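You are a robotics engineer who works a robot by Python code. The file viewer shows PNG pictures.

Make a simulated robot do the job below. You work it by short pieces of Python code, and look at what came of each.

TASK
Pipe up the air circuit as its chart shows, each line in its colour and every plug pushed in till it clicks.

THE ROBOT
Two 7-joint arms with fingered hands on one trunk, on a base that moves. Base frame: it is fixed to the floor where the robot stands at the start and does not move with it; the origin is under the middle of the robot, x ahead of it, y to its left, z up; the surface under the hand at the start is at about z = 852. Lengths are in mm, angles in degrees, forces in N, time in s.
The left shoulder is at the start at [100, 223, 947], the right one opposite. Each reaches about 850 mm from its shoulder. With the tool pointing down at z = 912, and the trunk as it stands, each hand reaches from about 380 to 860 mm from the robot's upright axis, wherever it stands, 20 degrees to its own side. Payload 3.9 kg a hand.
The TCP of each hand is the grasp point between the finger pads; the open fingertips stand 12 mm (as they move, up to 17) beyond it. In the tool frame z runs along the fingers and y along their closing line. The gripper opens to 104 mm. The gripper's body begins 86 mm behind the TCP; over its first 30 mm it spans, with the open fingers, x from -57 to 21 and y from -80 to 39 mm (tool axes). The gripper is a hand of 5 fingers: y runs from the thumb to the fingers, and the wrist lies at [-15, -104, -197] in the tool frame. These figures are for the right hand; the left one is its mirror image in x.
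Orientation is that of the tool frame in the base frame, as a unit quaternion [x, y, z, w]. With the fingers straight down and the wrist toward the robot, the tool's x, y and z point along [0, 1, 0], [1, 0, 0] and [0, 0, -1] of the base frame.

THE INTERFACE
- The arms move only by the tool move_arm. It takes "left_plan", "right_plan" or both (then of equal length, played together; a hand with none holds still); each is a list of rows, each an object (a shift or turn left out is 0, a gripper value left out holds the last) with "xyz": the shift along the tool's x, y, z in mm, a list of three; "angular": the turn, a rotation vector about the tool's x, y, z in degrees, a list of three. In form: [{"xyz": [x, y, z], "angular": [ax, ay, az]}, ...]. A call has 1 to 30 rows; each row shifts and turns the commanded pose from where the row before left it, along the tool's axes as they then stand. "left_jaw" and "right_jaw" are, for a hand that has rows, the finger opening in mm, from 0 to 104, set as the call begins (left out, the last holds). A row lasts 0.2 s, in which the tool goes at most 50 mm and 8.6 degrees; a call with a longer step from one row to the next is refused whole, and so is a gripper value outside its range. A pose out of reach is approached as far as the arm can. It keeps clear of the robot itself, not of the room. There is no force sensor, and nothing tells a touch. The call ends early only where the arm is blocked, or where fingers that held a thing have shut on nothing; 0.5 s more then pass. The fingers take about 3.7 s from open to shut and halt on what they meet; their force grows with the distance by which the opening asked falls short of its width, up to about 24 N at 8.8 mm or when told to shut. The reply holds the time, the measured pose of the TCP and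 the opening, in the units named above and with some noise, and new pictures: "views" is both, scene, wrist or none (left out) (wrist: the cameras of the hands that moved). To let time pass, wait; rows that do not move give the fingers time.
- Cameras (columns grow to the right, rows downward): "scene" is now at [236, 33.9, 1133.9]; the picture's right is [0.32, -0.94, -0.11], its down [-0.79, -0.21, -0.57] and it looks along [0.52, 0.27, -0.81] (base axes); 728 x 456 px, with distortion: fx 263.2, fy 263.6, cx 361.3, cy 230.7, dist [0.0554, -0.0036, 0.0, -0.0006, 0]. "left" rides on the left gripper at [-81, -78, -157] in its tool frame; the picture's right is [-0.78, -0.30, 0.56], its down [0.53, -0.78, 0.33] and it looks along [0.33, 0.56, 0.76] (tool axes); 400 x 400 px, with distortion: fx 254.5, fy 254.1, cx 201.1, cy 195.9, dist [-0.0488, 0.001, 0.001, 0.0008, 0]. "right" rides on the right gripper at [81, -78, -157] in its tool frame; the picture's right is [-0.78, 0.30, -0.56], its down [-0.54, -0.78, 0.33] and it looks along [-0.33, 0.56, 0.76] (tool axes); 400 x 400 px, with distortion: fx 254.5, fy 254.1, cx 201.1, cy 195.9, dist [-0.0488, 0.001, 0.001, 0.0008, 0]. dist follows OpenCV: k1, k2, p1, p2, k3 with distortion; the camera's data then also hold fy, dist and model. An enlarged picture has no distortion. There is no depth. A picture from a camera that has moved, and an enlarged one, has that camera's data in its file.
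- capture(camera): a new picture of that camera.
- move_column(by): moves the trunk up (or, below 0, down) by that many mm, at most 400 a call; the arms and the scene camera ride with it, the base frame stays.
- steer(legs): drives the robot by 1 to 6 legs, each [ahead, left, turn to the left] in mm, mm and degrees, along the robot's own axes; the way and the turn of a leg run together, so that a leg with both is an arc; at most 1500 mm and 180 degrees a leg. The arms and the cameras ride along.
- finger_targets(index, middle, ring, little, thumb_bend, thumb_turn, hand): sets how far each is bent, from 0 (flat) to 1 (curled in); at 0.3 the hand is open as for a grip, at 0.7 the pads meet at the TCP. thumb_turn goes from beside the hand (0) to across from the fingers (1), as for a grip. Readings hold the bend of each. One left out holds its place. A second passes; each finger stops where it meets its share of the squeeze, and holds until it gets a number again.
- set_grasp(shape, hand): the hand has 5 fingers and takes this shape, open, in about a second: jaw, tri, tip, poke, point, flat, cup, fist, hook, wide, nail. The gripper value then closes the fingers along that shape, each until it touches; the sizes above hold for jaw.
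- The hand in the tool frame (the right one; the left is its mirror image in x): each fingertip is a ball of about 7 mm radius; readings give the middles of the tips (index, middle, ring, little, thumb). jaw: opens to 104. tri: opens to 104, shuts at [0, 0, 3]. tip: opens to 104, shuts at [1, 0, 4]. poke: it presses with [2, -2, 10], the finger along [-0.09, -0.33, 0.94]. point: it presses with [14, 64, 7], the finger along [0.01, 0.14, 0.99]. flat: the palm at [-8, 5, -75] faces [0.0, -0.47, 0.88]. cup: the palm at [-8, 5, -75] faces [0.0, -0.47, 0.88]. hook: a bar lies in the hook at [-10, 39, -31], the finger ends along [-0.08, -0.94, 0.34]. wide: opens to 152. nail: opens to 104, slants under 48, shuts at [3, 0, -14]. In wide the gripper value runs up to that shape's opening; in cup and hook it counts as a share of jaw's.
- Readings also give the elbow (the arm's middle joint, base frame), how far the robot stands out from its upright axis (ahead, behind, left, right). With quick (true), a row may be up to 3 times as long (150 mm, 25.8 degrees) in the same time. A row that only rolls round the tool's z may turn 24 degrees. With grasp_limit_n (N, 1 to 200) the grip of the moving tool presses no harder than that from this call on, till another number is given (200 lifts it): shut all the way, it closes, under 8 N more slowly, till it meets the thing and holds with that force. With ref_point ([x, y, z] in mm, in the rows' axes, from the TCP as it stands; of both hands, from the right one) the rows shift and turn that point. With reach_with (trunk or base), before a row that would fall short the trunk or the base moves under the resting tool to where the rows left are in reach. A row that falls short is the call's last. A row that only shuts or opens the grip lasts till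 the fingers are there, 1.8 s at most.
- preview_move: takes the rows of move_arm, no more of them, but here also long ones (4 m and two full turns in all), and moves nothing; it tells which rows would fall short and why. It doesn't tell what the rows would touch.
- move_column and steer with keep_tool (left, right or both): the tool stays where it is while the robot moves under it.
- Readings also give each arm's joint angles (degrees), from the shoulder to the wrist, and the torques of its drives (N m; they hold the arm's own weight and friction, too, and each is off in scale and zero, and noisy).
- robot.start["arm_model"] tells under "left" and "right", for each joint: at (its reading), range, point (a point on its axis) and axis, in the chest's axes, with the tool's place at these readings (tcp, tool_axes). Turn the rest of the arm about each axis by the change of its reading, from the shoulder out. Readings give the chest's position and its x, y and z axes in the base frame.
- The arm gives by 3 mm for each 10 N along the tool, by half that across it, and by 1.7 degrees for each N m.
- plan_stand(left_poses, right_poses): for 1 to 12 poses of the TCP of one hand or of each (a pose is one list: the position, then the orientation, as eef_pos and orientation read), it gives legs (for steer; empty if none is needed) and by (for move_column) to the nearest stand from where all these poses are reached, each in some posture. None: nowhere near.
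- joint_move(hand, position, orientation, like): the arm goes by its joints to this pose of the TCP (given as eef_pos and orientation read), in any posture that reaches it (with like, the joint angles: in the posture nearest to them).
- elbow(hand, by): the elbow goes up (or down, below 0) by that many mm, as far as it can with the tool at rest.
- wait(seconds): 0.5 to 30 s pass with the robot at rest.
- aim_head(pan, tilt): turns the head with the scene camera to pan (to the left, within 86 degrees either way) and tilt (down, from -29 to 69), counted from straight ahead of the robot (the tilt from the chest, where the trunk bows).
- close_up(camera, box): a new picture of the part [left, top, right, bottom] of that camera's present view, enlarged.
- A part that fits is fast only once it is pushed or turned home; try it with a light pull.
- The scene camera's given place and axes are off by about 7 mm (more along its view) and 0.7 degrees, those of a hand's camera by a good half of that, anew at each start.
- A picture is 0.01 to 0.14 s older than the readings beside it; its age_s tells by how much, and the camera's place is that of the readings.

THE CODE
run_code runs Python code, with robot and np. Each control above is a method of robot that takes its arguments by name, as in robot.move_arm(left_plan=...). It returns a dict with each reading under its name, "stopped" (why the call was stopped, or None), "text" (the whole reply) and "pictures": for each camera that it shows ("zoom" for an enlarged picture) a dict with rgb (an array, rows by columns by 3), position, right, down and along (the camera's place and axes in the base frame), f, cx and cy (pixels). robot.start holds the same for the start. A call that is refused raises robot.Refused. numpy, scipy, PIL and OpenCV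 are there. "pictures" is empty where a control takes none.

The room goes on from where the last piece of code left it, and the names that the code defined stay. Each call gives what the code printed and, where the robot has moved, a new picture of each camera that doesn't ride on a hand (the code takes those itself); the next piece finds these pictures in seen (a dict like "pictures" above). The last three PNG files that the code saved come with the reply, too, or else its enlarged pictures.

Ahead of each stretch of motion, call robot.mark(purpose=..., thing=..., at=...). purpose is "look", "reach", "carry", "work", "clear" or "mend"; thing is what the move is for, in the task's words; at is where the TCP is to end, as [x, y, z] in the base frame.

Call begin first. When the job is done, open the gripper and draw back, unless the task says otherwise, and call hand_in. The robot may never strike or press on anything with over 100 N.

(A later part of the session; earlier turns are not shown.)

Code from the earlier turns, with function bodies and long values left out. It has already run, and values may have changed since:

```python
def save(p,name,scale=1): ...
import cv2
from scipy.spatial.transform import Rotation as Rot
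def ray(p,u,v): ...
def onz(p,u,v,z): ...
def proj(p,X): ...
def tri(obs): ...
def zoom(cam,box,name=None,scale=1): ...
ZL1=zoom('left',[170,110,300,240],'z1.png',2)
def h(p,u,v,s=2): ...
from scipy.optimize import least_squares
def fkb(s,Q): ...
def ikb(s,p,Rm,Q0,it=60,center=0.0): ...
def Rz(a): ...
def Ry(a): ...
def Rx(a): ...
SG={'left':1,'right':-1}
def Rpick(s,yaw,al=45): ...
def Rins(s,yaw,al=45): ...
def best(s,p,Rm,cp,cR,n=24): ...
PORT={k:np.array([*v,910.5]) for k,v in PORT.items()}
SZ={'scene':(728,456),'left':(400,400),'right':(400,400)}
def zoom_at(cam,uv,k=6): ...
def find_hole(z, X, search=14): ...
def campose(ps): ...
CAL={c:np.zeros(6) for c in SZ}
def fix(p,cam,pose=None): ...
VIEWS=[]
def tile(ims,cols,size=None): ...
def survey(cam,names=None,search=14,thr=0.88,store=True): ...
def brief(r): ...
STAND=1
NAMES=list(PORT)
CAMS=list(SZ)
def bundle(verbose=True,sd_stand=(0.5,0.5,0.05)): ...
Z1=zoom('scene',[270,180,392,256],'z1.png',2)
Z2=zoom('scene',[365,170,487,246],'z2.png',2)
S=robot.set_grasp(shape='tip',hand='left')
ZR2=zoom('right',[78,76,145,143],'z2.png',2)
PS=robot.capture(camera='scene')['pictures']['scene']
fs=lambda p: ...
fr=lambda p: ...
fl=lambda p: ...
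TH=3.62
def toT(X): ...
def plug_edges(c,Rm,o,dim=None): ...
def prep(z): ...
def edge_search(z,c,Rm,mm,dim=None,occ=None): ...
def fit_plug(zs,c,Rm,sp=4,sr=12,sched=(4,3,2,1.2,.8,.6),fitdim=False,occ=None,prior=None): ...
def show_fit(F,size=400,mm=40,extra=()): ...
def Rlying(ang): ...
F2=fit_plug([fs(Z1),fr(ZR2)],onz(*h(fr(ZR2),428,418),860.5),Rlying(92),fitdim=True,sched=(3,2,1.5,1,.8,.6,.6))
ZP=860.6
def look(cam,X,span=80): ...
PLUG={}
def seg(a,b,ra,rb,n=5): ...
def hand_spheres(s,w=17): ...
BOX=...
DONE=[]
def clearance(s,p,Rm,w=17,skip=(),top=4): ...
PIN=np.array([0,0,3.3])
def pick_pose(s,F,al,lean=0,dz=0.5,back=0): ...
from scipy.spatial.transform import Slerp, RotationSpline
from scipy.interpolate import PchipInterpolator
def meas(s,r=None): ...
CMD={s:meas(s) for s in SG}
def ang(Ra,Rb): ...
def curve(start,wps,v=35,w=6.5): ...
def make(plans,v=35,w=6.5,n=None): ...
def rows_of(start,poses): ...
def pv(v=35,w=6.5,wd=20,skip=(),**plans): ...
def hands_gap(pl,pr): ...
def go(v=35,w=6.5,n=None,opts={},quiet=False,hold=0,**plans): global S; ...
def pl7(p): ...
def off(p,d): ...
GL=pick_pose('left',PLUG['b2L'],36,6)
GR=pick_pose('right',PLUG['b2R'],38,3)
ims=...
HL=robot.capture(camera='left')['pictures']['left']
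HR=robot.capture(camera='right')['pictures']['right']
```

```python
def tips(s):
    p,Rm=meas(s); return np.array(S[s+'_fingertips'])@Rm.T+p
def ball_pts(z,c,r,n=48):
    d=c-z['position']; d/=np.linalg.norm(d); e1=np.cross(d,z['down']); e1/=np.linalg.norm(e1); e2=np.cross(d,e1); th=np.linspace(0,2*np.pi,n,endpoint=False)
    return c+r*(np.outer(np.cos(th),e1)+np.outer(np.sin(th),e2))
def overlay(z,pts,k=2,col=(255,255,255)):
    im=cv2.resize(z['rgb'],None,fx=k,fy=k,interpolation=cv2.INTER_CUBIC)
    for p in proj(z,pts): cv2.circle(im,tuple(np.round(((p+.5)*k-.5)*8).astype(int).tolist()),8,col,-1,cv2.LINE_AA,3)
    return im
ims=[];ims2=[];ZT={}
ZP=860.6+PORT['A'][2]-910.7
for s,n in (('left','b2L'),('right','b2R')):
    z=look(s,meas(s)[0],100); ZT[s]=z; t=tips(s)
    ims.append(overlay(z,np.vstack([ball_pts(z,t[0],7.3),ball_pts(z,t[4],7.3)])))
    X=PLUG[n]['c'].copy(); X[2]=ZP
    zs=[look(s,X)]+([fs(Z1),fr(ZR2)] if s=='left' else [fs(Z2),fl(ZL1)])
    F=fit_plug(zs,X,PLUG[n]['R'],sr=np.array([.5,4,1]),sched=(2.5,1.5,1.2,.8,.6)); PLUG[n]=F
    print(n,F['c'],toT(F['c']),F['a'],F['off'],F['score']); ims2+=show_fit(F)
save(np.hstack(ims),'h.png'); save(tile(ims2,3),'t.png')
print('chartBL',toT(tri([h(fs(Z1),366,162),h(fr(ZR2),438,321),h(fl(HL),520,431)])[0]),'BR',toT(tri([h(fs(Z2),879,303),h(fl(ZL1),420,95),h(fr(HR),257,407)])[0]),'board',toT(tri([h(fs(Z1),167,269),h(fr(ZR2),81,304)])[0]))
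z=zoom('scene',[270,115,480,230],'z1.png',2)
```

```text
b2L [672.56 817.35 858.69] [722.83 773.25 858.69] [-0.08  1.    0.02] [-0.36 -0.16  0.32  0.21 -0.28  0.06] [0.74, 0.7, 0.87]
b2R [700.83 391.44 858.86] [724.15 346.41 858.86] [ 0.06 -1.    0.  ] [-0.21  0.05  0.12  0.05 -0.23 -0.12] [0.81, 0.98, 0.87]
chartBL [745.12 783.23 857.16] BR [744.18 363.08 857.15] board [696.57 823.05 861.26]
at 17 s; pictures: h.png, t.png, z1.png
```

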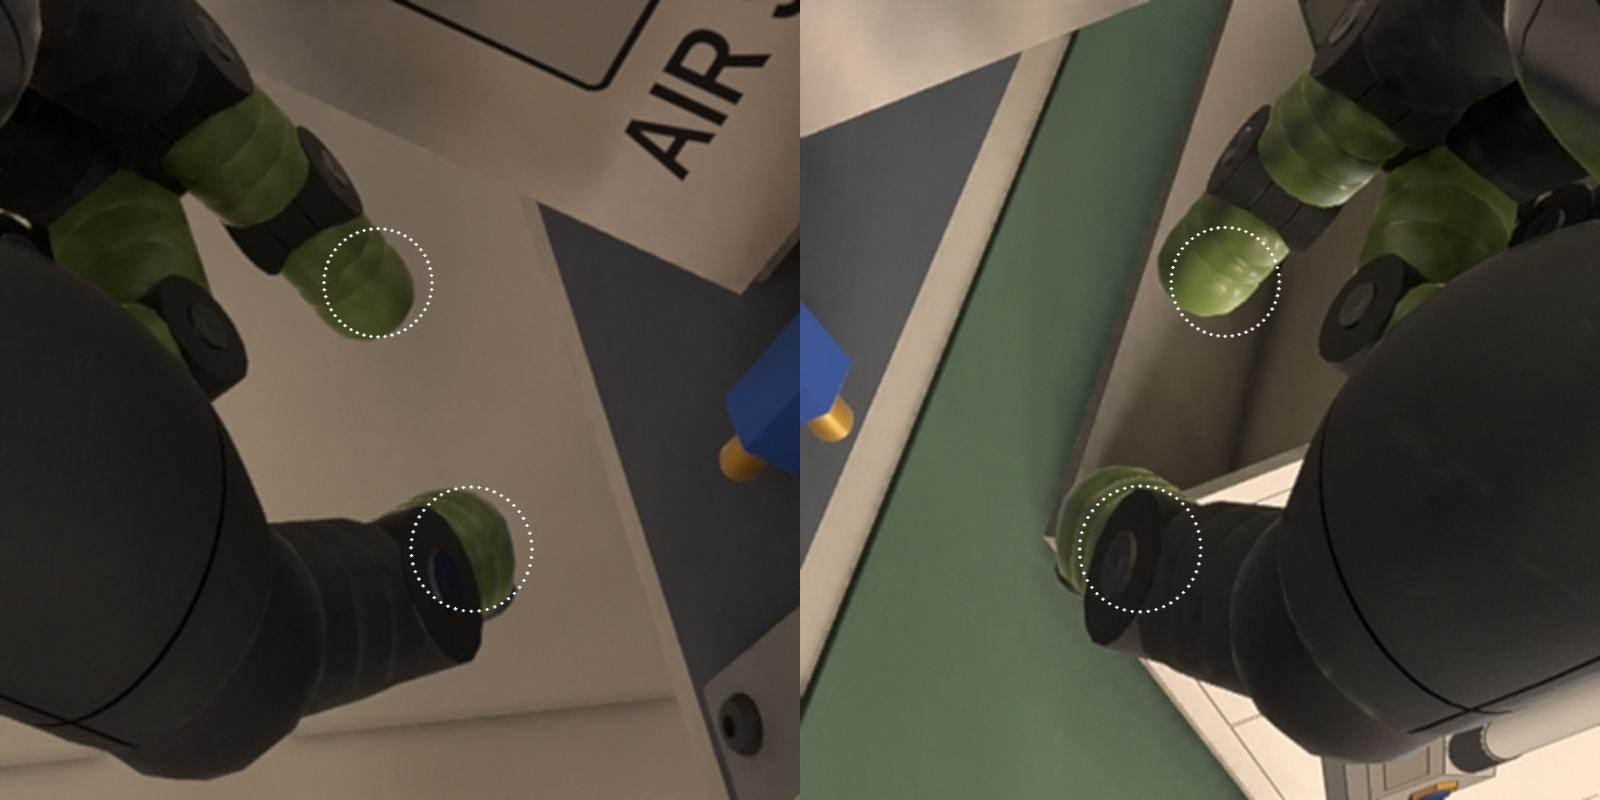

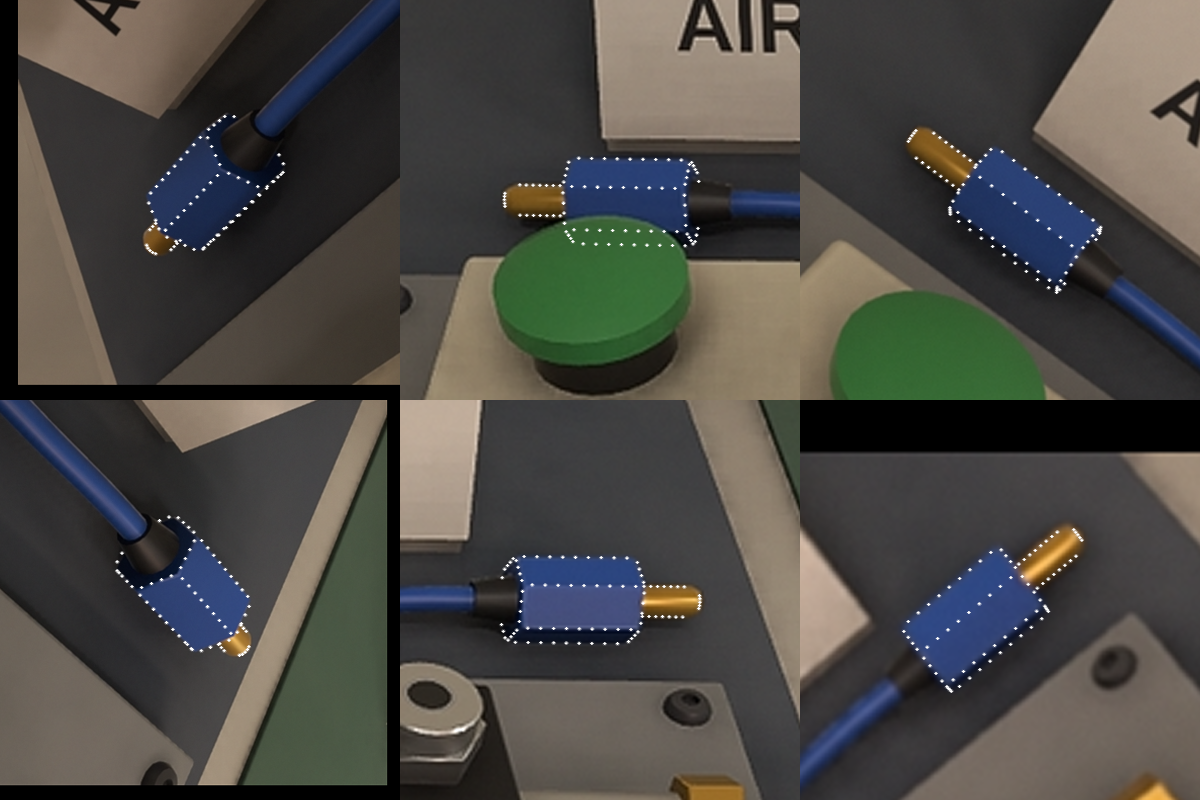

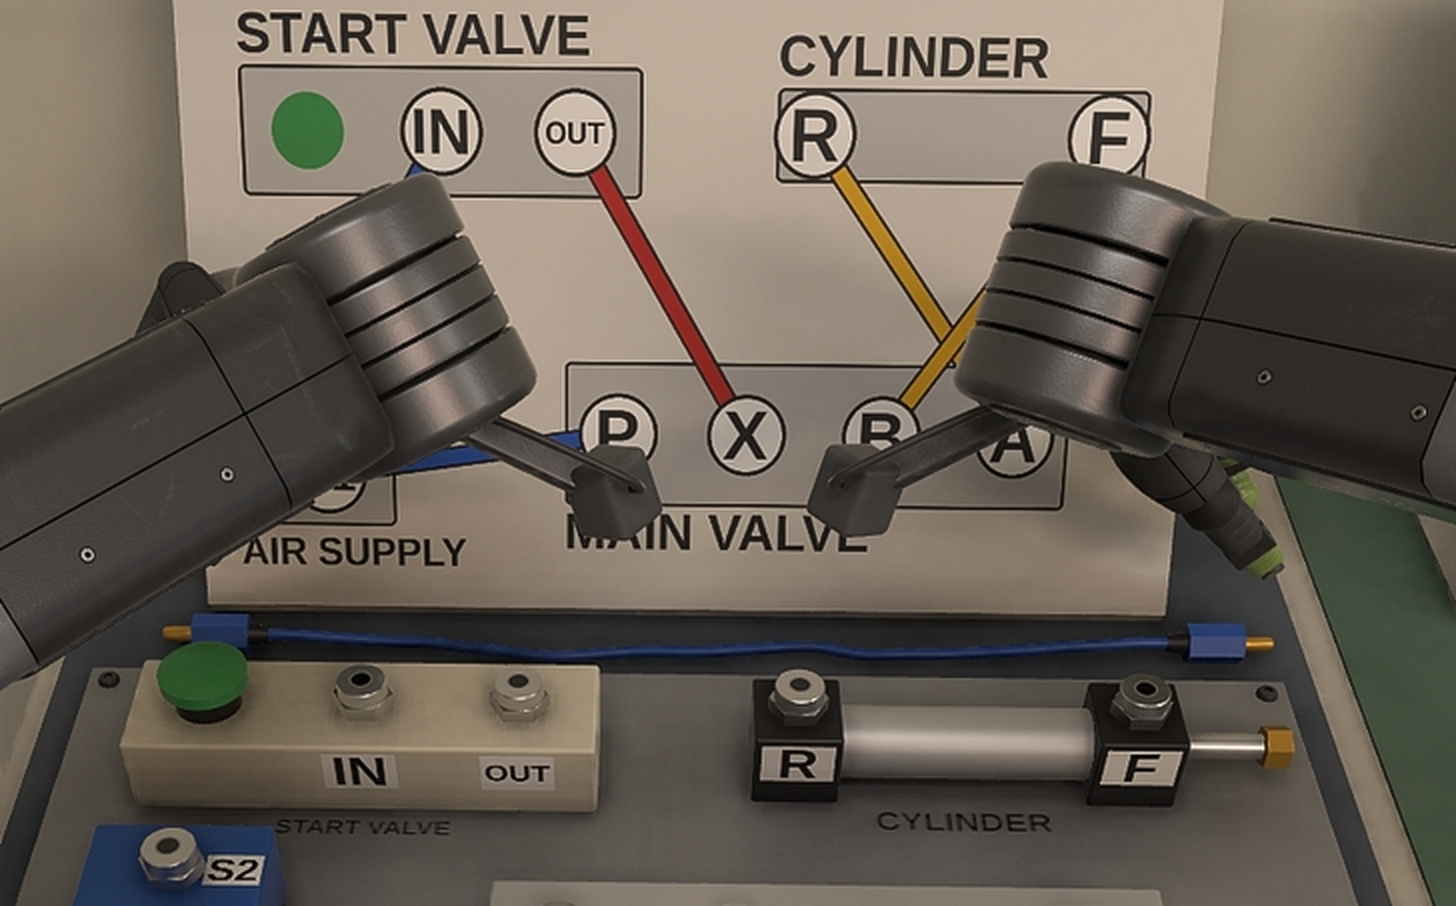

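```python
FT=[]
def raw(z,cam):
    c=CAL[cam]; R2=np.stack([z['right'],z['down'],z['along']],1); Rm=R2@Rot.from_rotvec(np.radians(c[3:])).as_matrix().T
    q=dict(z); q.update(position=z['position']-Rm@c[:3],right=Rm[:,0],down=Rm[:,1],along=Rm[:,2]); return q
ZTr={s:raw(ZT[s],s) for s in SG}
for s,i,u,v in (('left',0,364,290),('left',4,455,550),('right',0,409,267),('right',4,317,527)):
    z=ZTr[s]; _,u,v=h(z,u,v); pos,Rm=campose([z]); FT.append((s,Rm.T@(tips(s)[i]-pos),np.array([(u-z['cx'])/z['f'],(v-z['cy'])/z['f']])))
def bundle(verbose=True,sd_stand=(0.5,0.5,0.05)):
    ns=max(STAND,max(v['stand'] for v in VIEWS))+1
    x0=np.concatenate([np.concatenate([PORT[k][:2] for k in NAMES]),[PORT['A'][2]],np.concatenate([CAL[c] for c in CAMS]),np.zeros(3*ns)])
    pri={'scene':[5,5,8,.6,.6,.6],'left':[3,3,4.5,.35,.35,.35],'right':[3,3,4.5,.35,.35,.35]}
    def pred(x,v,dp=np.zeros(6)):
        P=np.c_[x[:20].reshape(10,2),np.full(10,x[20])][[NAMES.index(k) for k in v['obs']]]
        c=x[21:39].reshape(3,6)[CAMS.index(v['cam'])]+dp; st=x[39:].reshape(-1,3)[v['stand']]
        if v['stand']!=STAND: P=(P-[0,500,0])@Rz(st[2]).T+[st[0],500+st[1],0]
        pos,Rm=v['pose']; C=(P-pos-Rm@c[:3])@(Rm@Rot.from_rotvec(np.radians(c[3:])).as_matrix())
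        return (C[:,:2]/C[:,2:]-np.array(list(v['obs'].values()))).ravel(),np.repeat(C[:,2],2)
    def ft(x):
        o=[]
        for s,X,uv in FT:
            c=x[21:39].reshape(3,6)[CAMS.index(s)]; C=(X-c[:3])@Rot.from_rotvec(np.radians(c[3:])).as_matrix(); o+=list(C[:2]-uv*C[2])
        return np.array(o)
    Ws=[]
    for v in VIEWS:
        e0,dep=pred(x0,v); sd=np.array([.25,.25,.25,.07,.07,.07]) if v['cam']!='scene' else np.array([.2,.2,.2,.04,.04,.04])
        J=np.stack([pred(x0,v,np.eye(6)[i]*sd[i])[0]-e0 for i in range(6)],1)
        Ws.append(np.linalg.inv(np.linalg.cholesky(J@J.T+np.diag((0.12/dep)**2+0.0002**2))))
    def f(x):
        return np.concatenate([W@pred(x,v)[0] for W,v in zip(Ws,VIEWS)]+[ft(x)/.7,x[21:39]/np.concatenate([pri[c] for c in CAMS]),x[39:]/np.tile(sd_stand,ns)])
    r=least_squares(f,x0,loss='soft_l1',f_scale=2.5,max_nfev=12); x=r.x; sd=np.sqrt(np.diag(np.linalg.inv(r.jac.T@r.jac)))
    for i,k in enumerate(NAMES): PORT[k]=np.array([x[2*i],x[2*i+1],x[20]])
    for i,c in enumerate(CAMS): CAL[c]=x[21+6*i:27+6*i]
    if verbose:
        print({k:PORT[k].round(1).tolist() for k in ('S1','F')},'sd',sd[:2],sd[20])
        for i,c in enumerate(CAMS): print(c,CAL[c],sd[21+6*i:27+6*i])
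        print('stands',x[39:],'cost',round(r.cost,1),len(r.fun),'ft',ft(x))
        print([(v['cam'][0],len(v['obs']),round(float(np.sqrt(np.mean(np.prod(pred(x,v),0)**2))),2)) for v in VIEWS[-12:]])
bundle()
for s,n in (('left','b2L'),('right','b2R')):
    X=PLUG[n]['c']; zs=[look(s,X),look('scene',X)]+([fr(ZR2)] if s=='left' else [fl(ZL1)])
    F=fit_plug(zs,X,Rlying(94.5 if s=='left' else -86),sr=np.array([.5,4,1]),sched=(2.5,1.5,1.2,.8,.6)); PLUG[n]=F
    print(n,F['c'],toT(F['c']),F['a'],F['off'],F['score'])
print('chartBL',toT(tri([h(fs(Z1),366,162),h(fr(ZR2),438,321),h(fl(HL),520,431)])[0]),'BR',toT(tri([h(fs(Z2),879,303),h(fl(ZL1),420,95),h(fr(HR),257,407)])[0]),'board',toT(tri([h(fs(Z1),167,269),h(fr(ZR2),81,304)])[0]))
def tool_pt(s,u,v,x):
    p,Rm=meas(s); o,d=ray(*h(fix(ZTr[s],s),u,v)); o=Rm.T@(o-p); d=Rm.T@d; return o+d*(x*-SG[s]-o[0])/d[0]
print('idx DIP hub',tool_pt('left',337,168,8),tool_pt('right',432,145,8),'PIP hub',tool_pt('left',217,42,12),tool_pt('right',540,30,12))
print('thumb IP hub',tool_pt('left',446,580,7.5),tool_pt('right',320,562,7.5),'mid DIP hub',tool_pt('left',207,325,-3.5),tool_pt('right',558,304,-3.5))
```

```text
{'S1': [452.1, 782.8, 908.4], 'F': [612.3, 436.8, 908.4]} sd [0.42 0.47] 0.4985483138395275
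scene [ 5.41 -1.65  3.26  0.33  0.12 -0.09] [0.72 0.59 0.47 0.04 0.06 0.05]
left [ 1.81  6.32  0.49 -0.15 -0.36  0.41] [0.66 0.55 0.65 0.11 0.12 0.09]
right [ 0.19  3.43 -5.43  0.29 -0.02  0.16] [0.59 0.57 0.43 0.09 0.09 0.08]
stands [0.82 0.48 0.01 0.   0.   0.  ] cost 22.1 144 ft [ 0.44 -0.23  0.52  0.41  0.45  0.22  1.14  0.84]
[('s', 10, 0.26), ('l', 6, 0.17), ('r', 8, 0.67), ('s', 2, 0.34), ('s', 10, 0.19), ('r', 8, 0.32), ('s', 10, 0.25), ('l', 1, 0.23), ('r', 1, 0.39)]
b2L [672.22 814.83 859.05] [722.33 770.76 859.05] [-0.08  1.    0.02] [-0.06 -0.24 -0.01  0.12 -0.11  0.01] [0.89, 0.7, 0.87]
b2R [700.5  389.04 859.35] [723.66 344.04 859.35] [ 0.06 -1.    0.01] [ 0.13 -0.08  0.06  0.4  -0.22 -0.11] [0.84, 0.96, 0.87]
chartBL [744.68 780.79 857.35] BR [743.98 360.6  857.42] board [695.55 820.47 862.47]
idx DIP hub [-8.   30.05 -7.8 ] [ 8.   31.08 -5.36] PIP hub [-12.    35.31 -34.72] [ 12.    35.37 -31.64]
thumb IP hub [ -7.5  -29.75 -15.83] [  7.5  -28.93 -13.3 ] mid DIP hub [  3.5    5.37 -29.95] [ -3.5    6.25 -27.74]
at 17 s; pictures: 143_zoom.png, 145_zoom.png, 147_zoom.png
```

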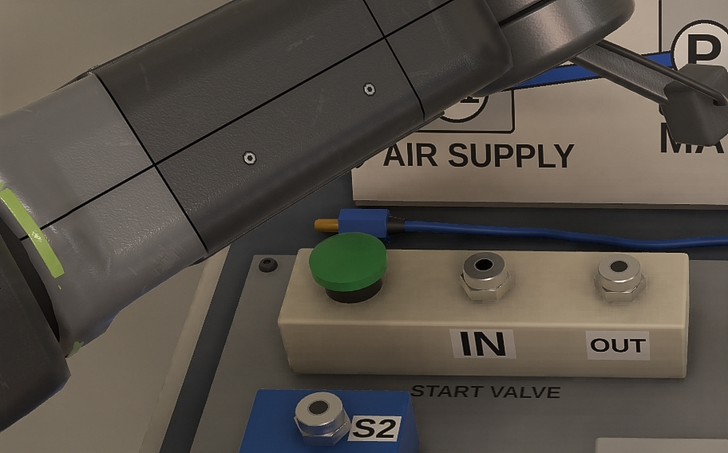

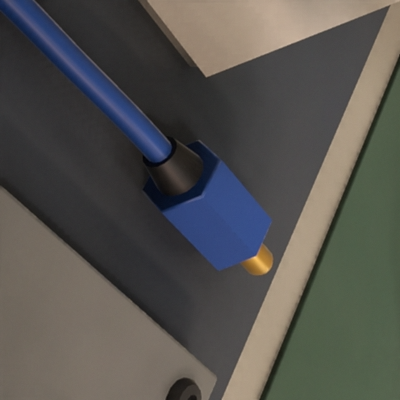

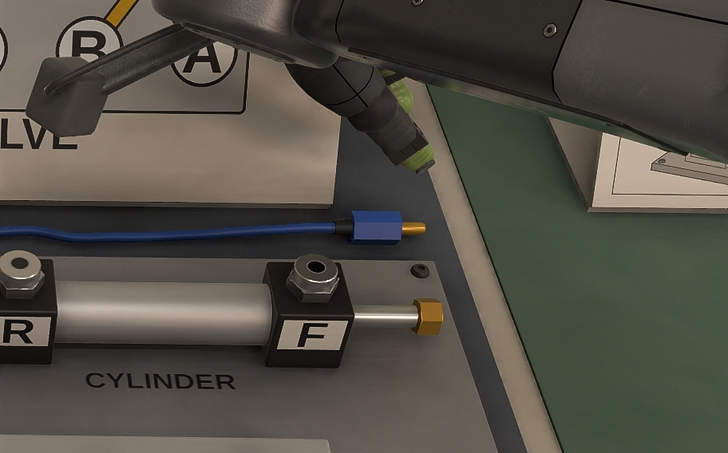

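```python
ZP=859.0
def hand_spheres(s,w=17):
    y=w/2+7.2; parts=dict(index=seg((0,y,3.5),(1.5,y+11.5,-7),7,8,3)+seg((1.5,y+11.5,-7),(4.5,y*.6+24,-33),8,9,4)+seg((4.5,y*.6+24,-33),(11,12,-80),9,12),
     thumb=seg((0,-y,3),(0,-y-9.5,-15),7.3,8.5,4)+seg((0,-y-9.5,-15),(2,-y*.5-32,-52),8.5,12,4)+seg((2,-y*.5-32,-52),(5,-42,-105),13,18),
     mid=seg((-8,15,-82),(-11,32,-34),11,9)+seg((-11,32,-34),(-10,6,-29),9,8.5,3),
     ring=seg((-27,12,-82),(-28,28,-38),11,9)+seg((-28,28,-38),(-27,4,-35),9,8.5,3),
     little=seg((-46,6,-86),(-46,20,-50),12,9)+seg((-46,20,-50),(-41,1,-43),9,8,3)+seg((-46,6,-86),(-35,-45,-125),12,18),
     wrist=seg((-15,-62,-137),(-15,-104,-197),36,48,3)+seg((-15,-104,-197),(-15,-135,-241),48,48,2),
     cam=seg((85,-85,-167),(85,-85,-167),22,22,1)+seg((70,-84,-165),(15,-80,-160),10,10,4))
    A=np.array(sum(parts.values(),[]),float); A[:,0]*=-SG[s]
    return A,sum([[k]*len(v) for k,v in parts.items()],[])
BOX=dict(table=(270,-900,800,1000,850,851.5),board=(455,320,850,695.5,820.5,862),start=(614,605,860,663,785,896.3),main=(493,400,860,545,646,896.3),supply=(481,714,860,571,782,896.3),cyl=(619,378,860,659,547,896.3),rod=(629,333,874,649,378,893),button=(622,740,896,654,772,916),pipe=(504,782,860,529,818,893),filter=(405,-30,850,545,110,990))
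def clearance(s,p,Rm,w=17,skip=(),top=4):
    A,nm=hand_spheres(s,w); C=(A[:,:3]@Rm.T+p)@Rz(-TH).T; B=dict(BOX); out={}
    for k,v in PORT.items():
        t=toT(v); B[k]=(t[0]-9,t[1]-9,890,t[0]+9,t[1]+9,948 if k in DONE else t[2])
    def add(k,d):
        for n_,dd in zip(nm,d): out[(n_,k)]=min(out.get((n_,k),1e9),dd)
    def bd(C,b):
        q=np.maximum(np.array(b[:3])-C,C-np.array(b[3:])); return np.linalg.norm(np.maximum(q,0),axis=1)+np.minimum(q.max(1),0)-A[:,3]
    for k,b in B.items():
        if k not in skip: add(k,bd(C,b))
    add('chart',bd((C-[744.3,0,857.4])@Ry(30.8),(0,360.6,0,30,780.8,300)))
    return [(a+'/'+b,round(float(d),1)) for (a,b),d in sorted(out.items(),key=lambda kv:kv[1])[:top]]
def comp(s,P,k=1.0):
    p,Rm=meas(s); return P[0]-k*(p-CMD[s][0]),P[1]
for al,lean,dz in ((36,6,1.5),(36,8,2),(33,6,1.5),(33,12,3),(33,16,4.3)):
    print(al,lean,'R',clearance('right',*off(pick_pose('right',PLUG['b2R'],al,lean,dz),(-.5,0,0)),w=21,top=6))
    print(al,lean,'L',clearance('left',*off(pick_pose('left',PLUG['b2L'],al,lean,dz),(0,0,0)),w=19,top=6))
GR=off(pick_pose('right',PLUG['b2R'],36,6,1.5),(-.3,0,0))
robot.mark(purpose='reach',thing='right plug of the rear blue line',at=GR[0].round().tolist())
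go(right=[comp('right',off(GR,(0,0,25))),comp('right',off(GR,(0,0,5)))],v=16,opts=dict(right_jaw=21))
def view_grip(s,c,Rm,extra_cams=('scene',),name='h.png',**kw):
    zs=[z for z in [look(s,c,80)]+[look(k,c) for k in extra_cams] if z is not None]
    p,R_=meas(s); A,_=hand_spheres(s,S[s+'_gripper_width']); occ=np.c_[A[:,:3]@R_.T+p,A[:,3]]
    F=fit_plug(zs,c,Rm,occ=occ,**kw); t=tips(s)
    print(s,'plug',F['c'],'axis',F['a'],'score',F['score'],'off',F['off']); print('  tips in plug frame: index',F['R'].T@(t[0]-F['c']),'thumb',F['R'].T@(t[4]-F['c']))
    if name: save(tile(show_fit(F,600,35),len(zs)),name)
    return F
F=view_grip('right',PLUG['b2R']['c'],PLUG['b2R']['R'],sched=(2,1.2,.8,.6),sr=3)
```

```text
36 6 R [('index/chart', -3.5), ('thumb/board', -1.3), ('thumb/table', 0.4), ('index/table', 4.0), ('thumb/cyl', 6.5), ('mid/chart', 7.6)]
36 6 L [('index/chart', -5.7), ('thumb/board', -1.4), ('thumb/table', 0.2), ('thumb/start', 2.6), ('index/table', 3.6), ('mid/chart', 7.6)]
36 8 R [('index/chart', -2.5), ('thumb/board', -1.7), ('thumb/table', 0.3), ('thumb/cyl', 5.0), ('index/table', 5.2), ('cam/R', 6.9)]
36 8 L [('index/chart', -4.7), ('thumb/board', -1.8), ('thumb/table', 0.2), ('thumb/start', 1.1), ('index/table', 4.7), ('mid/chart', 9.6)]
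33 6 R [('index/chart', -2.7), ('thumb/board', -1.0), ('thumb/table', 0.4), ('index/table', 4.0), ('thumb/cyl', 6.8), ('mid/chart', 8.5)]
33 6 L [('index/chart', -5.5), ('thumb/board', -1.0), ('thumb/table', 0.3), ('thumb/start', 2.9), ('index/table', 3.6), ('mid/chart', 8.0)]
33 12 R [('thumb/board', -2.3), ('thumb/table', 0.1), ('index/chart', 0.5), ('thumb/cyl', 2.2), ('index/table', 7.4), ('thumb/F', 8.3)]
33 12 L [('thumb/board', -2.3), ('index/chart', -2.2), ('thumb/start', -1.9), ('thumb/table', 0.0), ('thumb/button', 5.8), ('index/table', 6.9)]
33 16 R [('thumb/board', -2.9), ('thumb/cyl', -0.7), ('thumb/table', 0.2), ('index/chart', 3.2), ('thumb/F', 3.7), ('cam/R', 8.4)]
33 16 L [('thumb/start', -4.4), ('thumb/board', -2.8), ('thumb/table', 0.2), ('index/chart', 0.2), ('thumb/button', 3.2), ('thumb/IN', 8.0)]
right at [700.3 392.5 867.8] err [ 1.25 -0.81  1.6 ] rot [ 0.11  0.   -0.07] w 22.6 q [  88   14 -115   49 -137   61 -127] elb [ 336  331 1138]
right plug [700.3  389.   858.68] axis [ 0.07 -1.    0.01] score [0, 0.79] off [0.   0.   0.   0.01]
  tips in plug frame: index [17.37  7.18 -2.21] thumb [-19.36   5.18  -2.03]
at 19 s; pictures: scene, h.png
```

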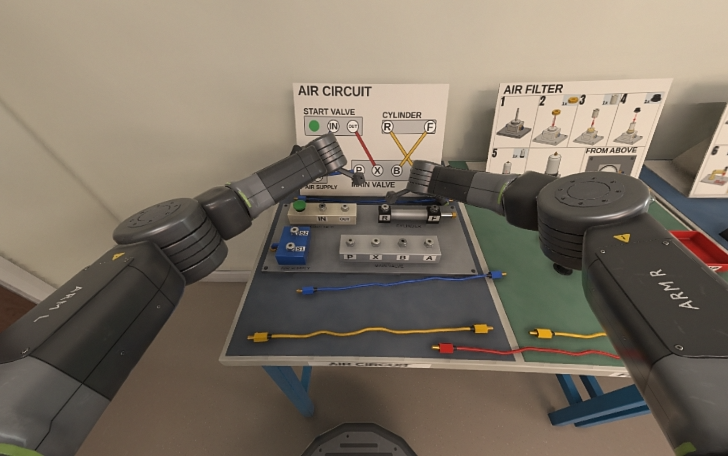

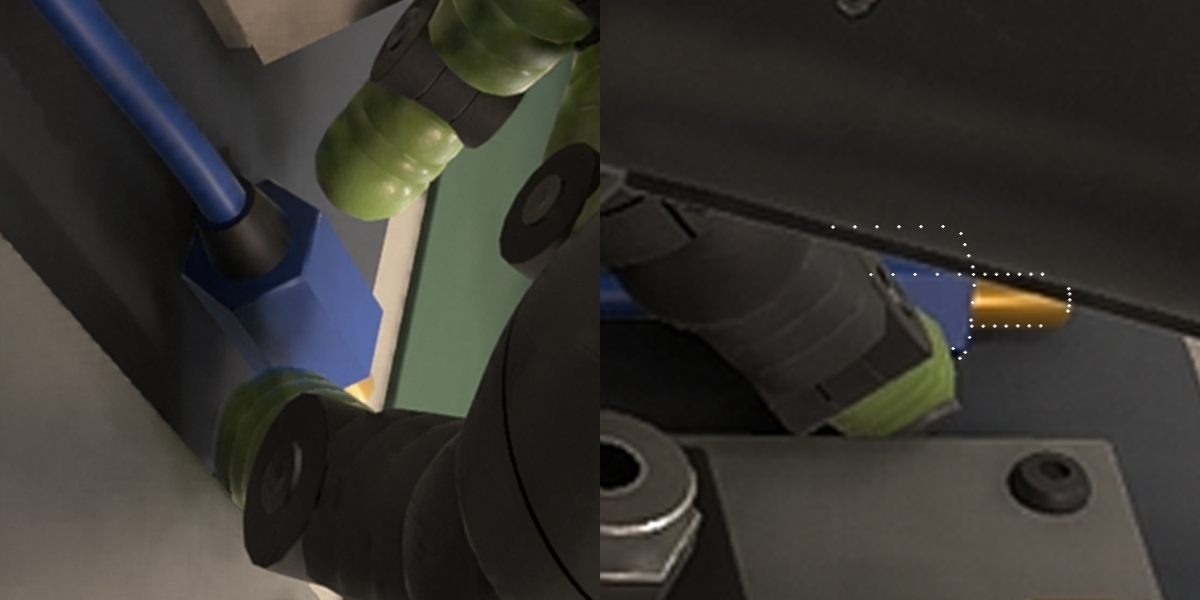

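```python
def view_grip(s,c,Rm,extra_cams=('scene',),name='h.png',**kw):
    zs=[z for z in [look(s,c,80)]+[look(k,c) for k in extra_cams] if z is not None]
    p,R_=meas(s); A,nm=hand_spheres(s,S[s+'_gripper_width']); A=A[[n!='cam' for n in nm]]; occ=np.c_[A[:,:3]@R_.T+p,A[:,3]]
    F=fit_plug(zs,c,Rm,occ=occ,**kw); t=tips(s)
    print(s,'plug',F['c'],'axis',F['a'],'score',F['score'],'off',F['off']); print('  tips in plug frame: index',F['R'].T@(t[0]-F['c']),'thumb',F['R'].T@(t[4]-F['c']))
    if name: save(tile(show_fit(F,600,35),len(zs)),name)
    return F
go(right=[off(CMD['right'],(0.3,-3,-4.5))],n=2)
go(right=[CMD['right']],n=1,hold=2,opts=dict(right_jaw=0))
print(S['right_bend'],S['right_fingertips'])
F=view_grip('right',PLUG['b2R']['c'],PLUG['b2R']['R'],sched=(2,1.2,.8,.6),sr=6)
```

```text
right at [700.7 391.6 865.2] err [1.16 1.27 3.5 ] rot [ 0.09 -0.18 -0.09] w 20.3 q [  87   14 -115   49 -137   61 -127] elb [ 333  330 1136]
right at [699.4 389.4 866.4] err [-0.14 -0.93  4.7 ] rot [ 0.01 -0.1  -0.12] w 10.7 q [  87   14 -115   49 -137   61 -127] elb [ 333  330 1136]
[0.67, 0.99, 1.0, 1.0, 0.66, 1.0] [[0.6, 10.6, 3.4], [-8.3, -2.5, -56.6], [-25.0, -6.7, -63.6], [-35.7, -6.2, -68.9], [-1.0, -10.6, 1.7]]
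right plug [699.65 389.63 859.75] axis [ 0.02 -1.    0.07] score [0.55, 0.36] off [-0.    0.02 -0.01 -0.01]
  tips in plug frame: index [11.36  2.43  1.6 ] thumb [-9.54  6.55  2.77]
at 21 s; pictures: scene, h.png
```

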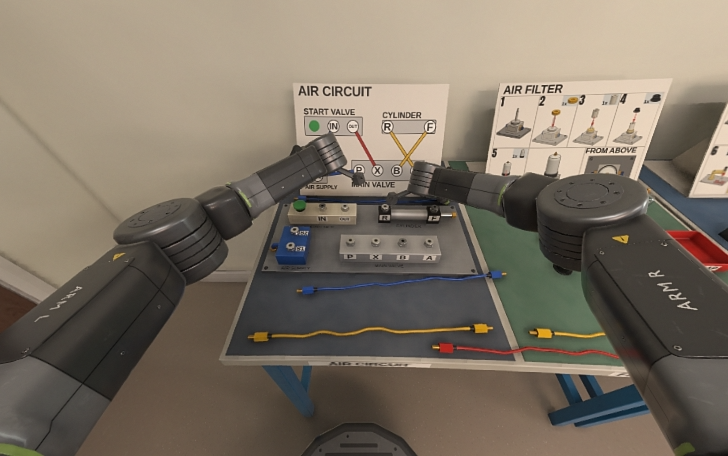

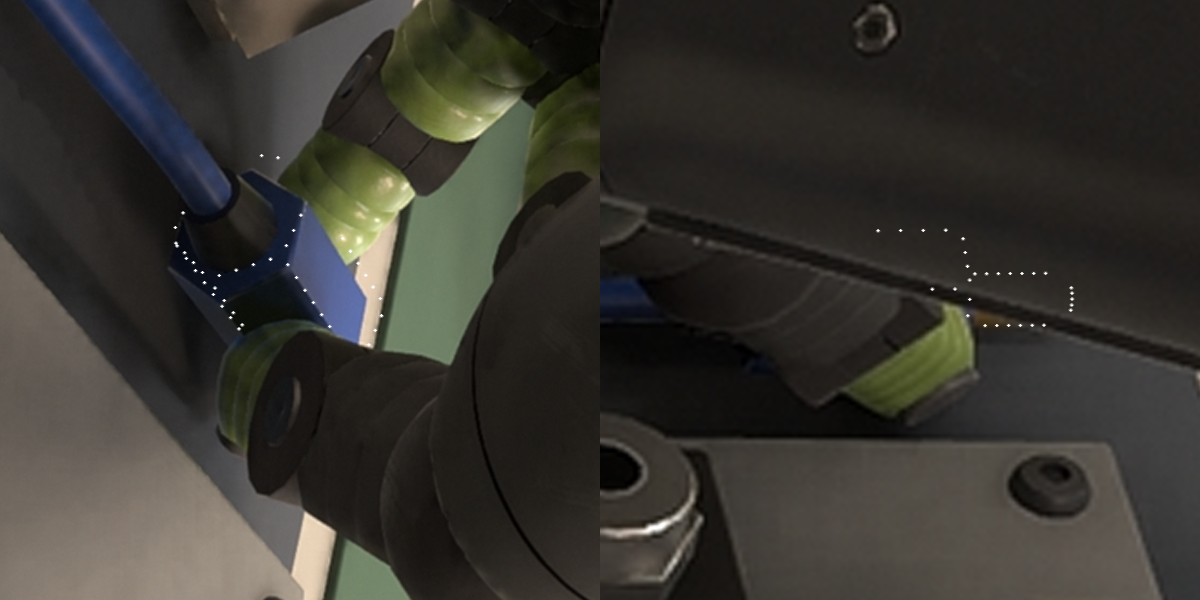

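```python
def occ_of(hands):
    o=[]
    for s in hands:
        p,R_=meas(s); A,nm=hand_spheres(s,S[s+'_gripper_width']); A=A[[n!='cam' for n in nm]]; o.append(np.c_[A[:,:3]@R_.T+p,A[:,3]])
    return np.vstack(o)
def fit_multi(zs,c,Rm,occ=None,rolls=(0,20,40),tilts=((0,0),),shifts=((0,0,0),),sp=3,sr=np.array([10,10,20]),sched=(3,2,1.5,1,.7,.6)):
    Fs=[fit_plug(zs,c+Rm@np.array(d,float),Rm@Rx(tx)@Ry(ty)@Rz(r),sp=sp,sr=sr,occ=occ,sched=sched) for r in rolls for tx,ty in tilts for d in shifts]
    return max(Fs,key=lambda F:sum(e['g0'][e['vis']].sum() for e in F['E'])/(10+sum(e['vis'].sum() for e in F['E'])))
def in_tool(s,F):
    p,Rm=meas(s); c=Rm.T@(F['c']-p); R_=Rm.T@F['R']; a=R_[:,2]; yl=R_[1]
    print(' ',s,'in tool c',c,'alpha',np.degrees(np.arctan2(a[2],SG[s]*a[0])).round(1),'skew',np.degrees(np.arcsin(a[1])).round(1),'roll(30=flats)',(np.degrees(np.arctan2(yl[1],yl[0]))%60).round(1),'score',F['score'],'off',F['off'])
    return c,R_
z=look('right',PLUG['b2R']['c'],70)
F=fit_multi([z],PLUG['b2R']['c']+[-1,0,1],PLUG['b2R']['R'],occ_of(['right']),rolls=(0,15,30,45),tilts=((0,0),(8,0),(-8,0),(0,8),(0,-8)))
in_tool('right',F); print(F['c'],F['a']); t=tips('right'); print(F['R'].T@(t[0]-F['c']),F['R'].T@(t[4]-F['c']))
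save(np.hstack([show_fit(F,800,30)[0],overlay(z,np.vstack([ball_pts(z,t[0],7),ball_pts(z,t[4],7)]))]),'h.png')
print(S['right_joint torques'])
```

```text
right in tool c [ 2.75 -2.1   6.97] alpha 31.4 skew -2.6 roll(30=flats) 6.3 score [0.88] off [-0.02  0.04]
[698.19 387.46 858.96] [ 0.   -1.    0.08]
[12.16  5.52 -0.6 ] [-9.12  5.49  0.85]
[17.39, -0.67, 3.6, -0.6, -0.16, -0.11, 0.12]
at 21 s; pictures: h.png
```

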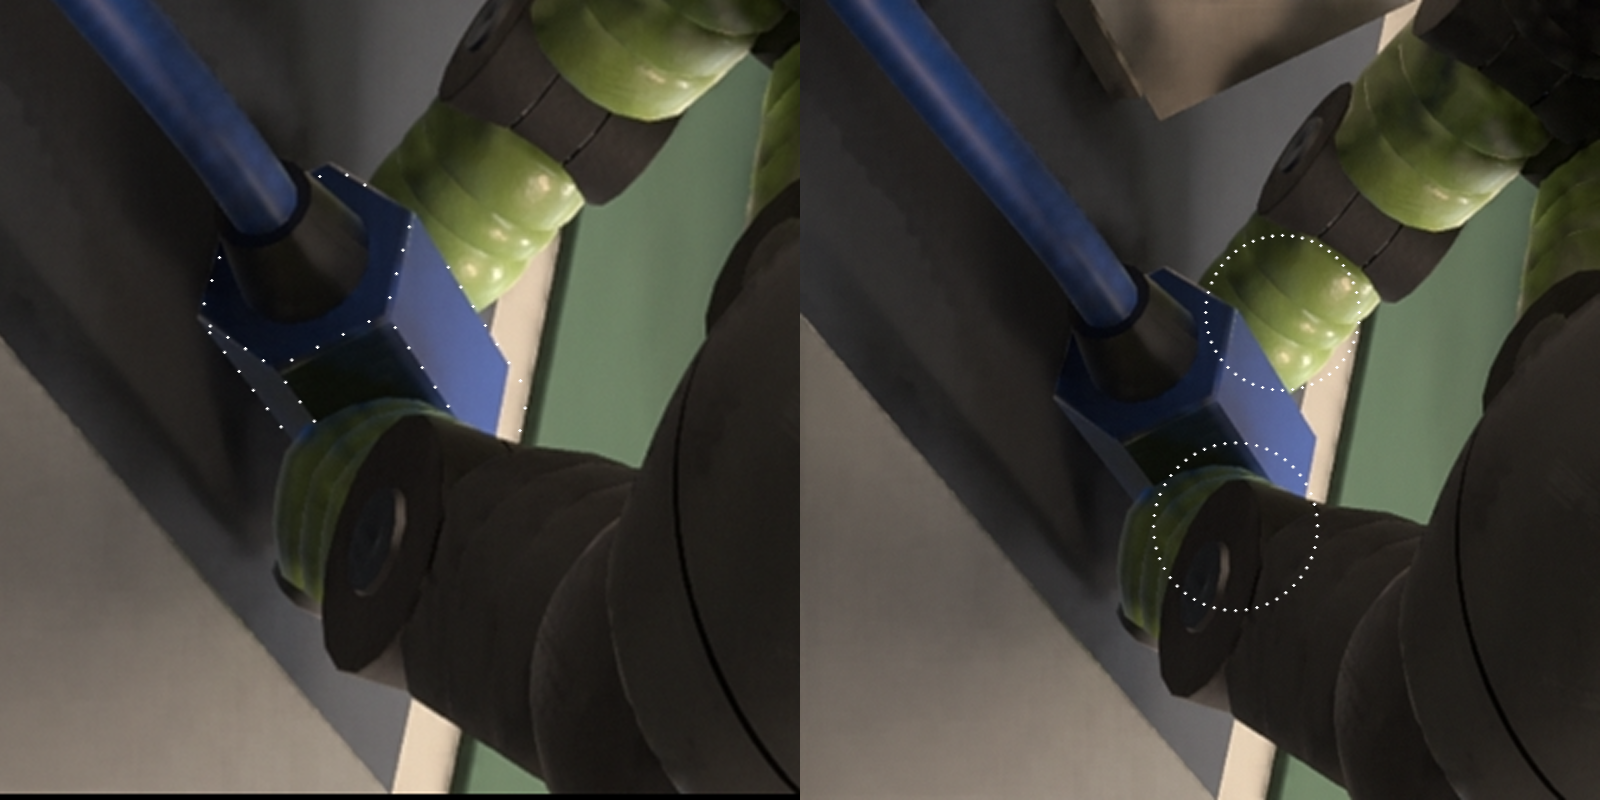

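```python
go(right=[off(CMD['right'],(-0.5,0,-1.5))],n=1,hold=4,opts=dict(right_jaw=19))
print(S['right_bend'],S['right_fingertips'],S['right_joint torques'])
def check_hand(s,c,Rm,name='h.png',**kw):
    z=look(s,c,70); kw.setdefault('rolls',(0,20,40)); kw.setdefault('tilts',((0,0),(6,0),(-6,0)))
    F=fit_multi([z],c,Rm,occ_of([s]),**kw); in_tool(s,F); t=tips(s)
    print('  plug',F['c'],F['a'],'tips-plug',toT(t[0]-F['c']),toT(t[4]-F['c']))
    F['im']=np.hstack([show_fit(F,800,30)[0],overlay(z,np.vstack([ball_pts(z,t[0],7),ball_pts(z,t[4],7)]))])
    if name: save(F['im'],name)
    return F
F=check_hand('right',F['c'],PLUG['b2R']['R'])
```

```text
right at [697.1 389.2 863.2] err [-1.94 -1.1   3.  ] rot [ 0.01 -0.05  0.03] w 18.9 q [  87   14 -115   49 -137   61 -127] elb [ 333  330 1137]
[0.65, 0.94, 0.97, 0.97, 0.64, 1.0] [[1.0, 15.3, 3.3], [-8.7, -3.0, -48.8], [-25.2, -6.8, -58.3], [-36.0, -8.0, -62.7], [-2.0, -12.7, 2.2]] [17.87, 0.02, 3.67, -0.55, -0.18, -0.05, 0.12]
  right in tool c [-0.37  0.94  6.21] alpha 33.9 skew -0.2 roll(30=flats) 6.2 score [0.79] off [0.01 0.02]
  plug [698.77 385.35 858.52] [ 0.05 -1.    0.04] tips-plug [14.13  2.76  3.06] [-14.     1.08   2.74]
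at 23 s; pictures: scene, h.png
```

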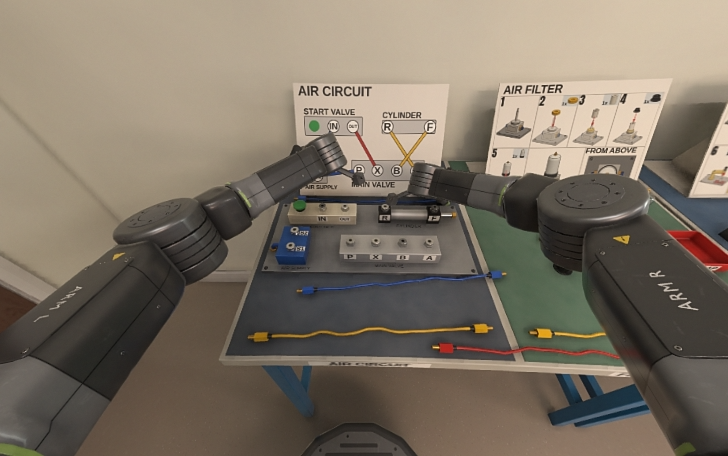

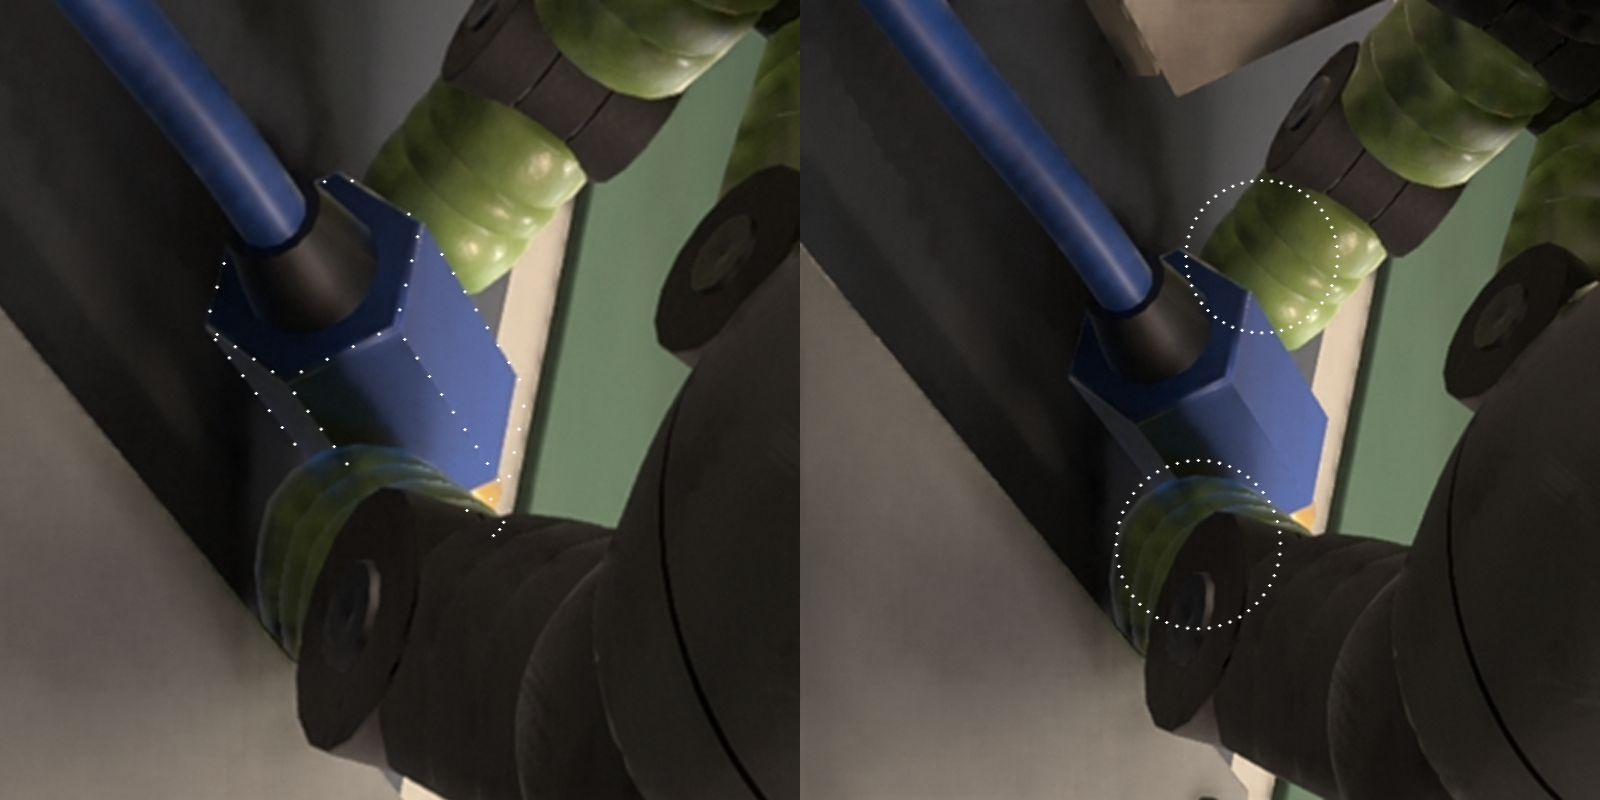

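```python
def turn(P,Rw,about=None):
    c=P[0]+P[1]@PIN if about is None else about
    return c+Rw@(P[0]-c),Rw@P[1]
Pn=off(turn(CMD['right'],Rz(TH+4)@Rx(1.5)@Rz(-TH)),(0.3,-2.5,-0.8))
print(clearance('right',Pn[0]+[0,-1,2],Pn[1],19,top=6))
go(right=[Pn],n=2)
print(S['right_bend'],S['right_fingertips'],S['right_joint torques'])
F=check_hand('right',F['c'],PLUG['b2R']['R'])
```

```text
[('thumb/board', -2.8), ('index/chart', -1.7), ('thumb/table', -1.6), ('index/table', 1.8), ('thumb/cyl', 5.5), ('mid/chart', 8.8)]
right at [699.1 388.3 862.8] err [-0.27  0.58  3.35] rot [ 0.06  0.07 -0.29] w 19.7 q [  88   17 -115   53 -138   57 -128] elb [ 335  313 1140]
[0.63, 0.96, 0.98, 0.99, 0.64, 1.0] [[0.6, 15.4, 3.0], [-7.1, -3.6, -52.2], [-25.5, -7.3, -59.6], [-35.7, -8.0, -65.2], [-2.0, -12.7, 2.2]] [16.38, 1.31, 3.29, -0.79, -0.07, 0.05, 0.06]
  right in tool c [1.86 0.34 4.95] alpha 34.9 skew 1.1 roll(30=flats) 6.1 score [0.75] off [-0.02 -0.04]
  plug [700.12 387.15 857.73] [ 0.14 -0.99 -0.01] tips-plug [14.71  0.91  3.87] [-13.31  -2.41   3.08]
at 24 s; pictures: scene, h.png
```

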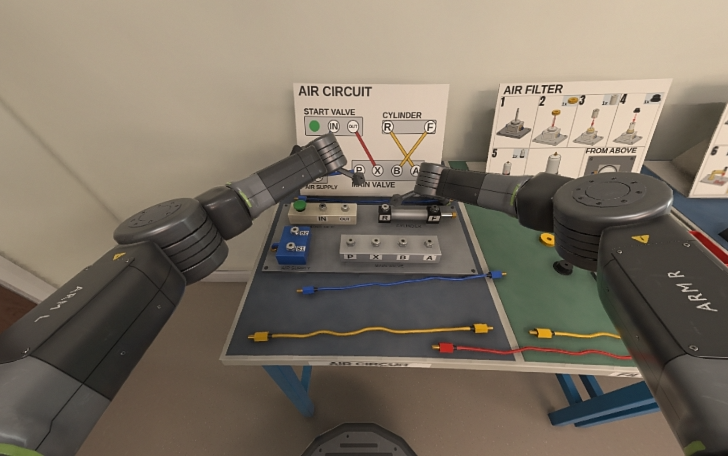

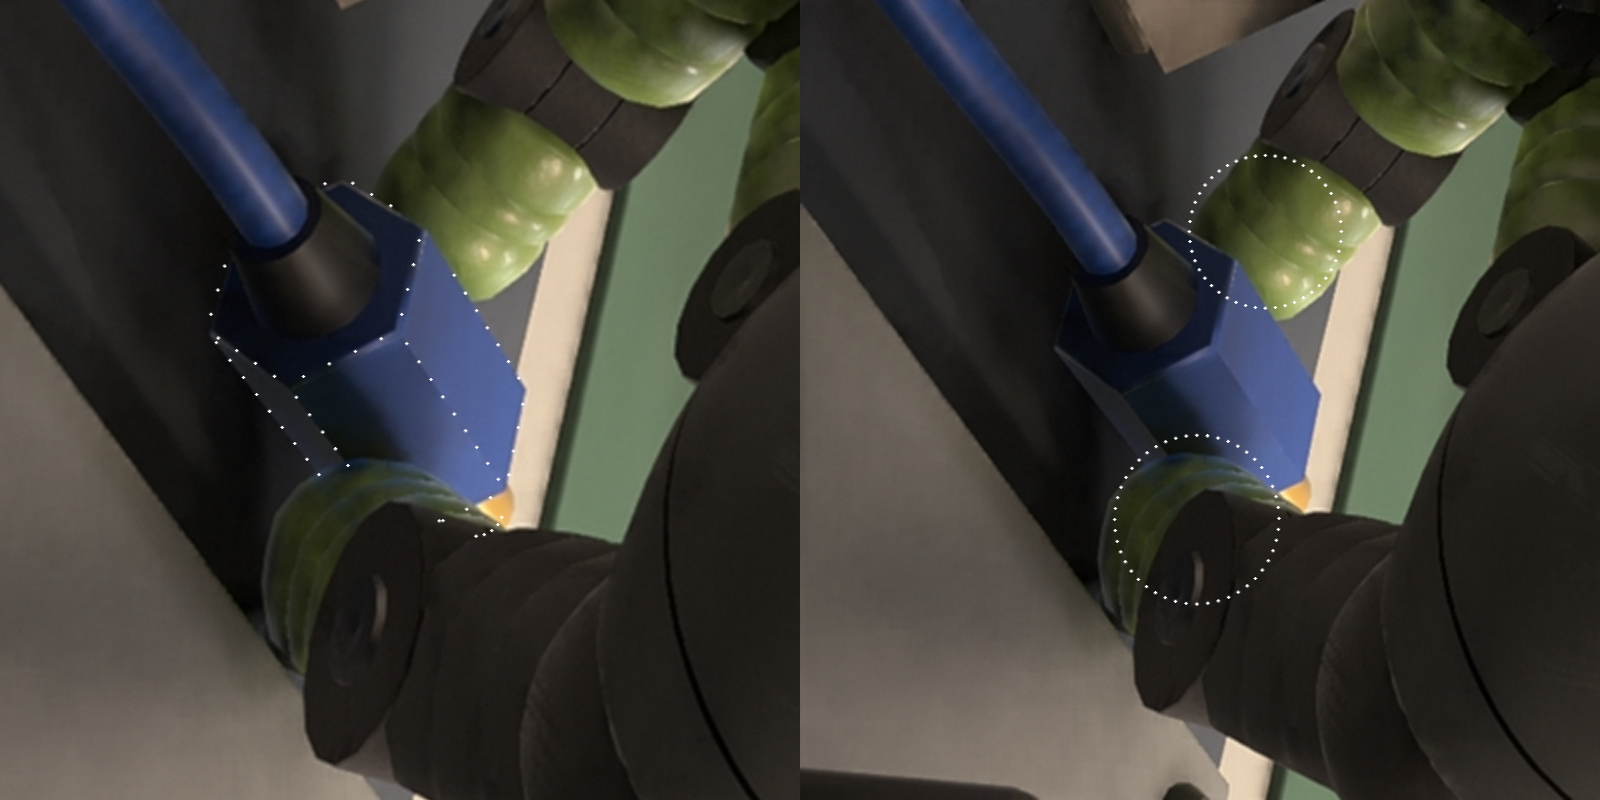

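```python
go(right=[off(CMD['right'],(0,0,-1.2))],n=3,hold=1,opts=dict(right_jaw=23))
print(S['right_bend'],S['right_fingertips'],S['right_joint torques'])
F=check_hand('right',np.r_[F['c'][:2],ZP],Rlying(-83),sp=np.array([3,3,.5]))
```

```text
right at [699.7 387.3 862.1] err [ 0.33 -0.42  3.85] rot [ 0.14 -0.   -0.26] w 21.2 q [  88   17 -115   53 -138   57 -128] elb [ 334  312 1138]
[0.62, 0.96, 0.98, 0.99, 0.63, 1.0] [[-0.2, 17.1, 4.4], [-7.1, -3.6, -52.2], [-25.5, -7.3, -59.6], [-37.2, -7.6, -66.0], [-3.2, -14.4, 1.9]] [15.61, 0.73, 3.07, -0.93, 0.07, 0.24, 0.06]
  right in tool c [1.1  1.49 3.27] alpha 34.7 skew 0.7 roll(30=flats) 5.9 score [0.73] off [-0.02 -0.01]
  plug [701.63 386.59 858.96] [ 0.13 -0.99 -0.  ] tips-plug [15.62 -0.8   1.43] [-15.99  -3.71   1.87]
at 25 s; pictures: scene, h.png
```

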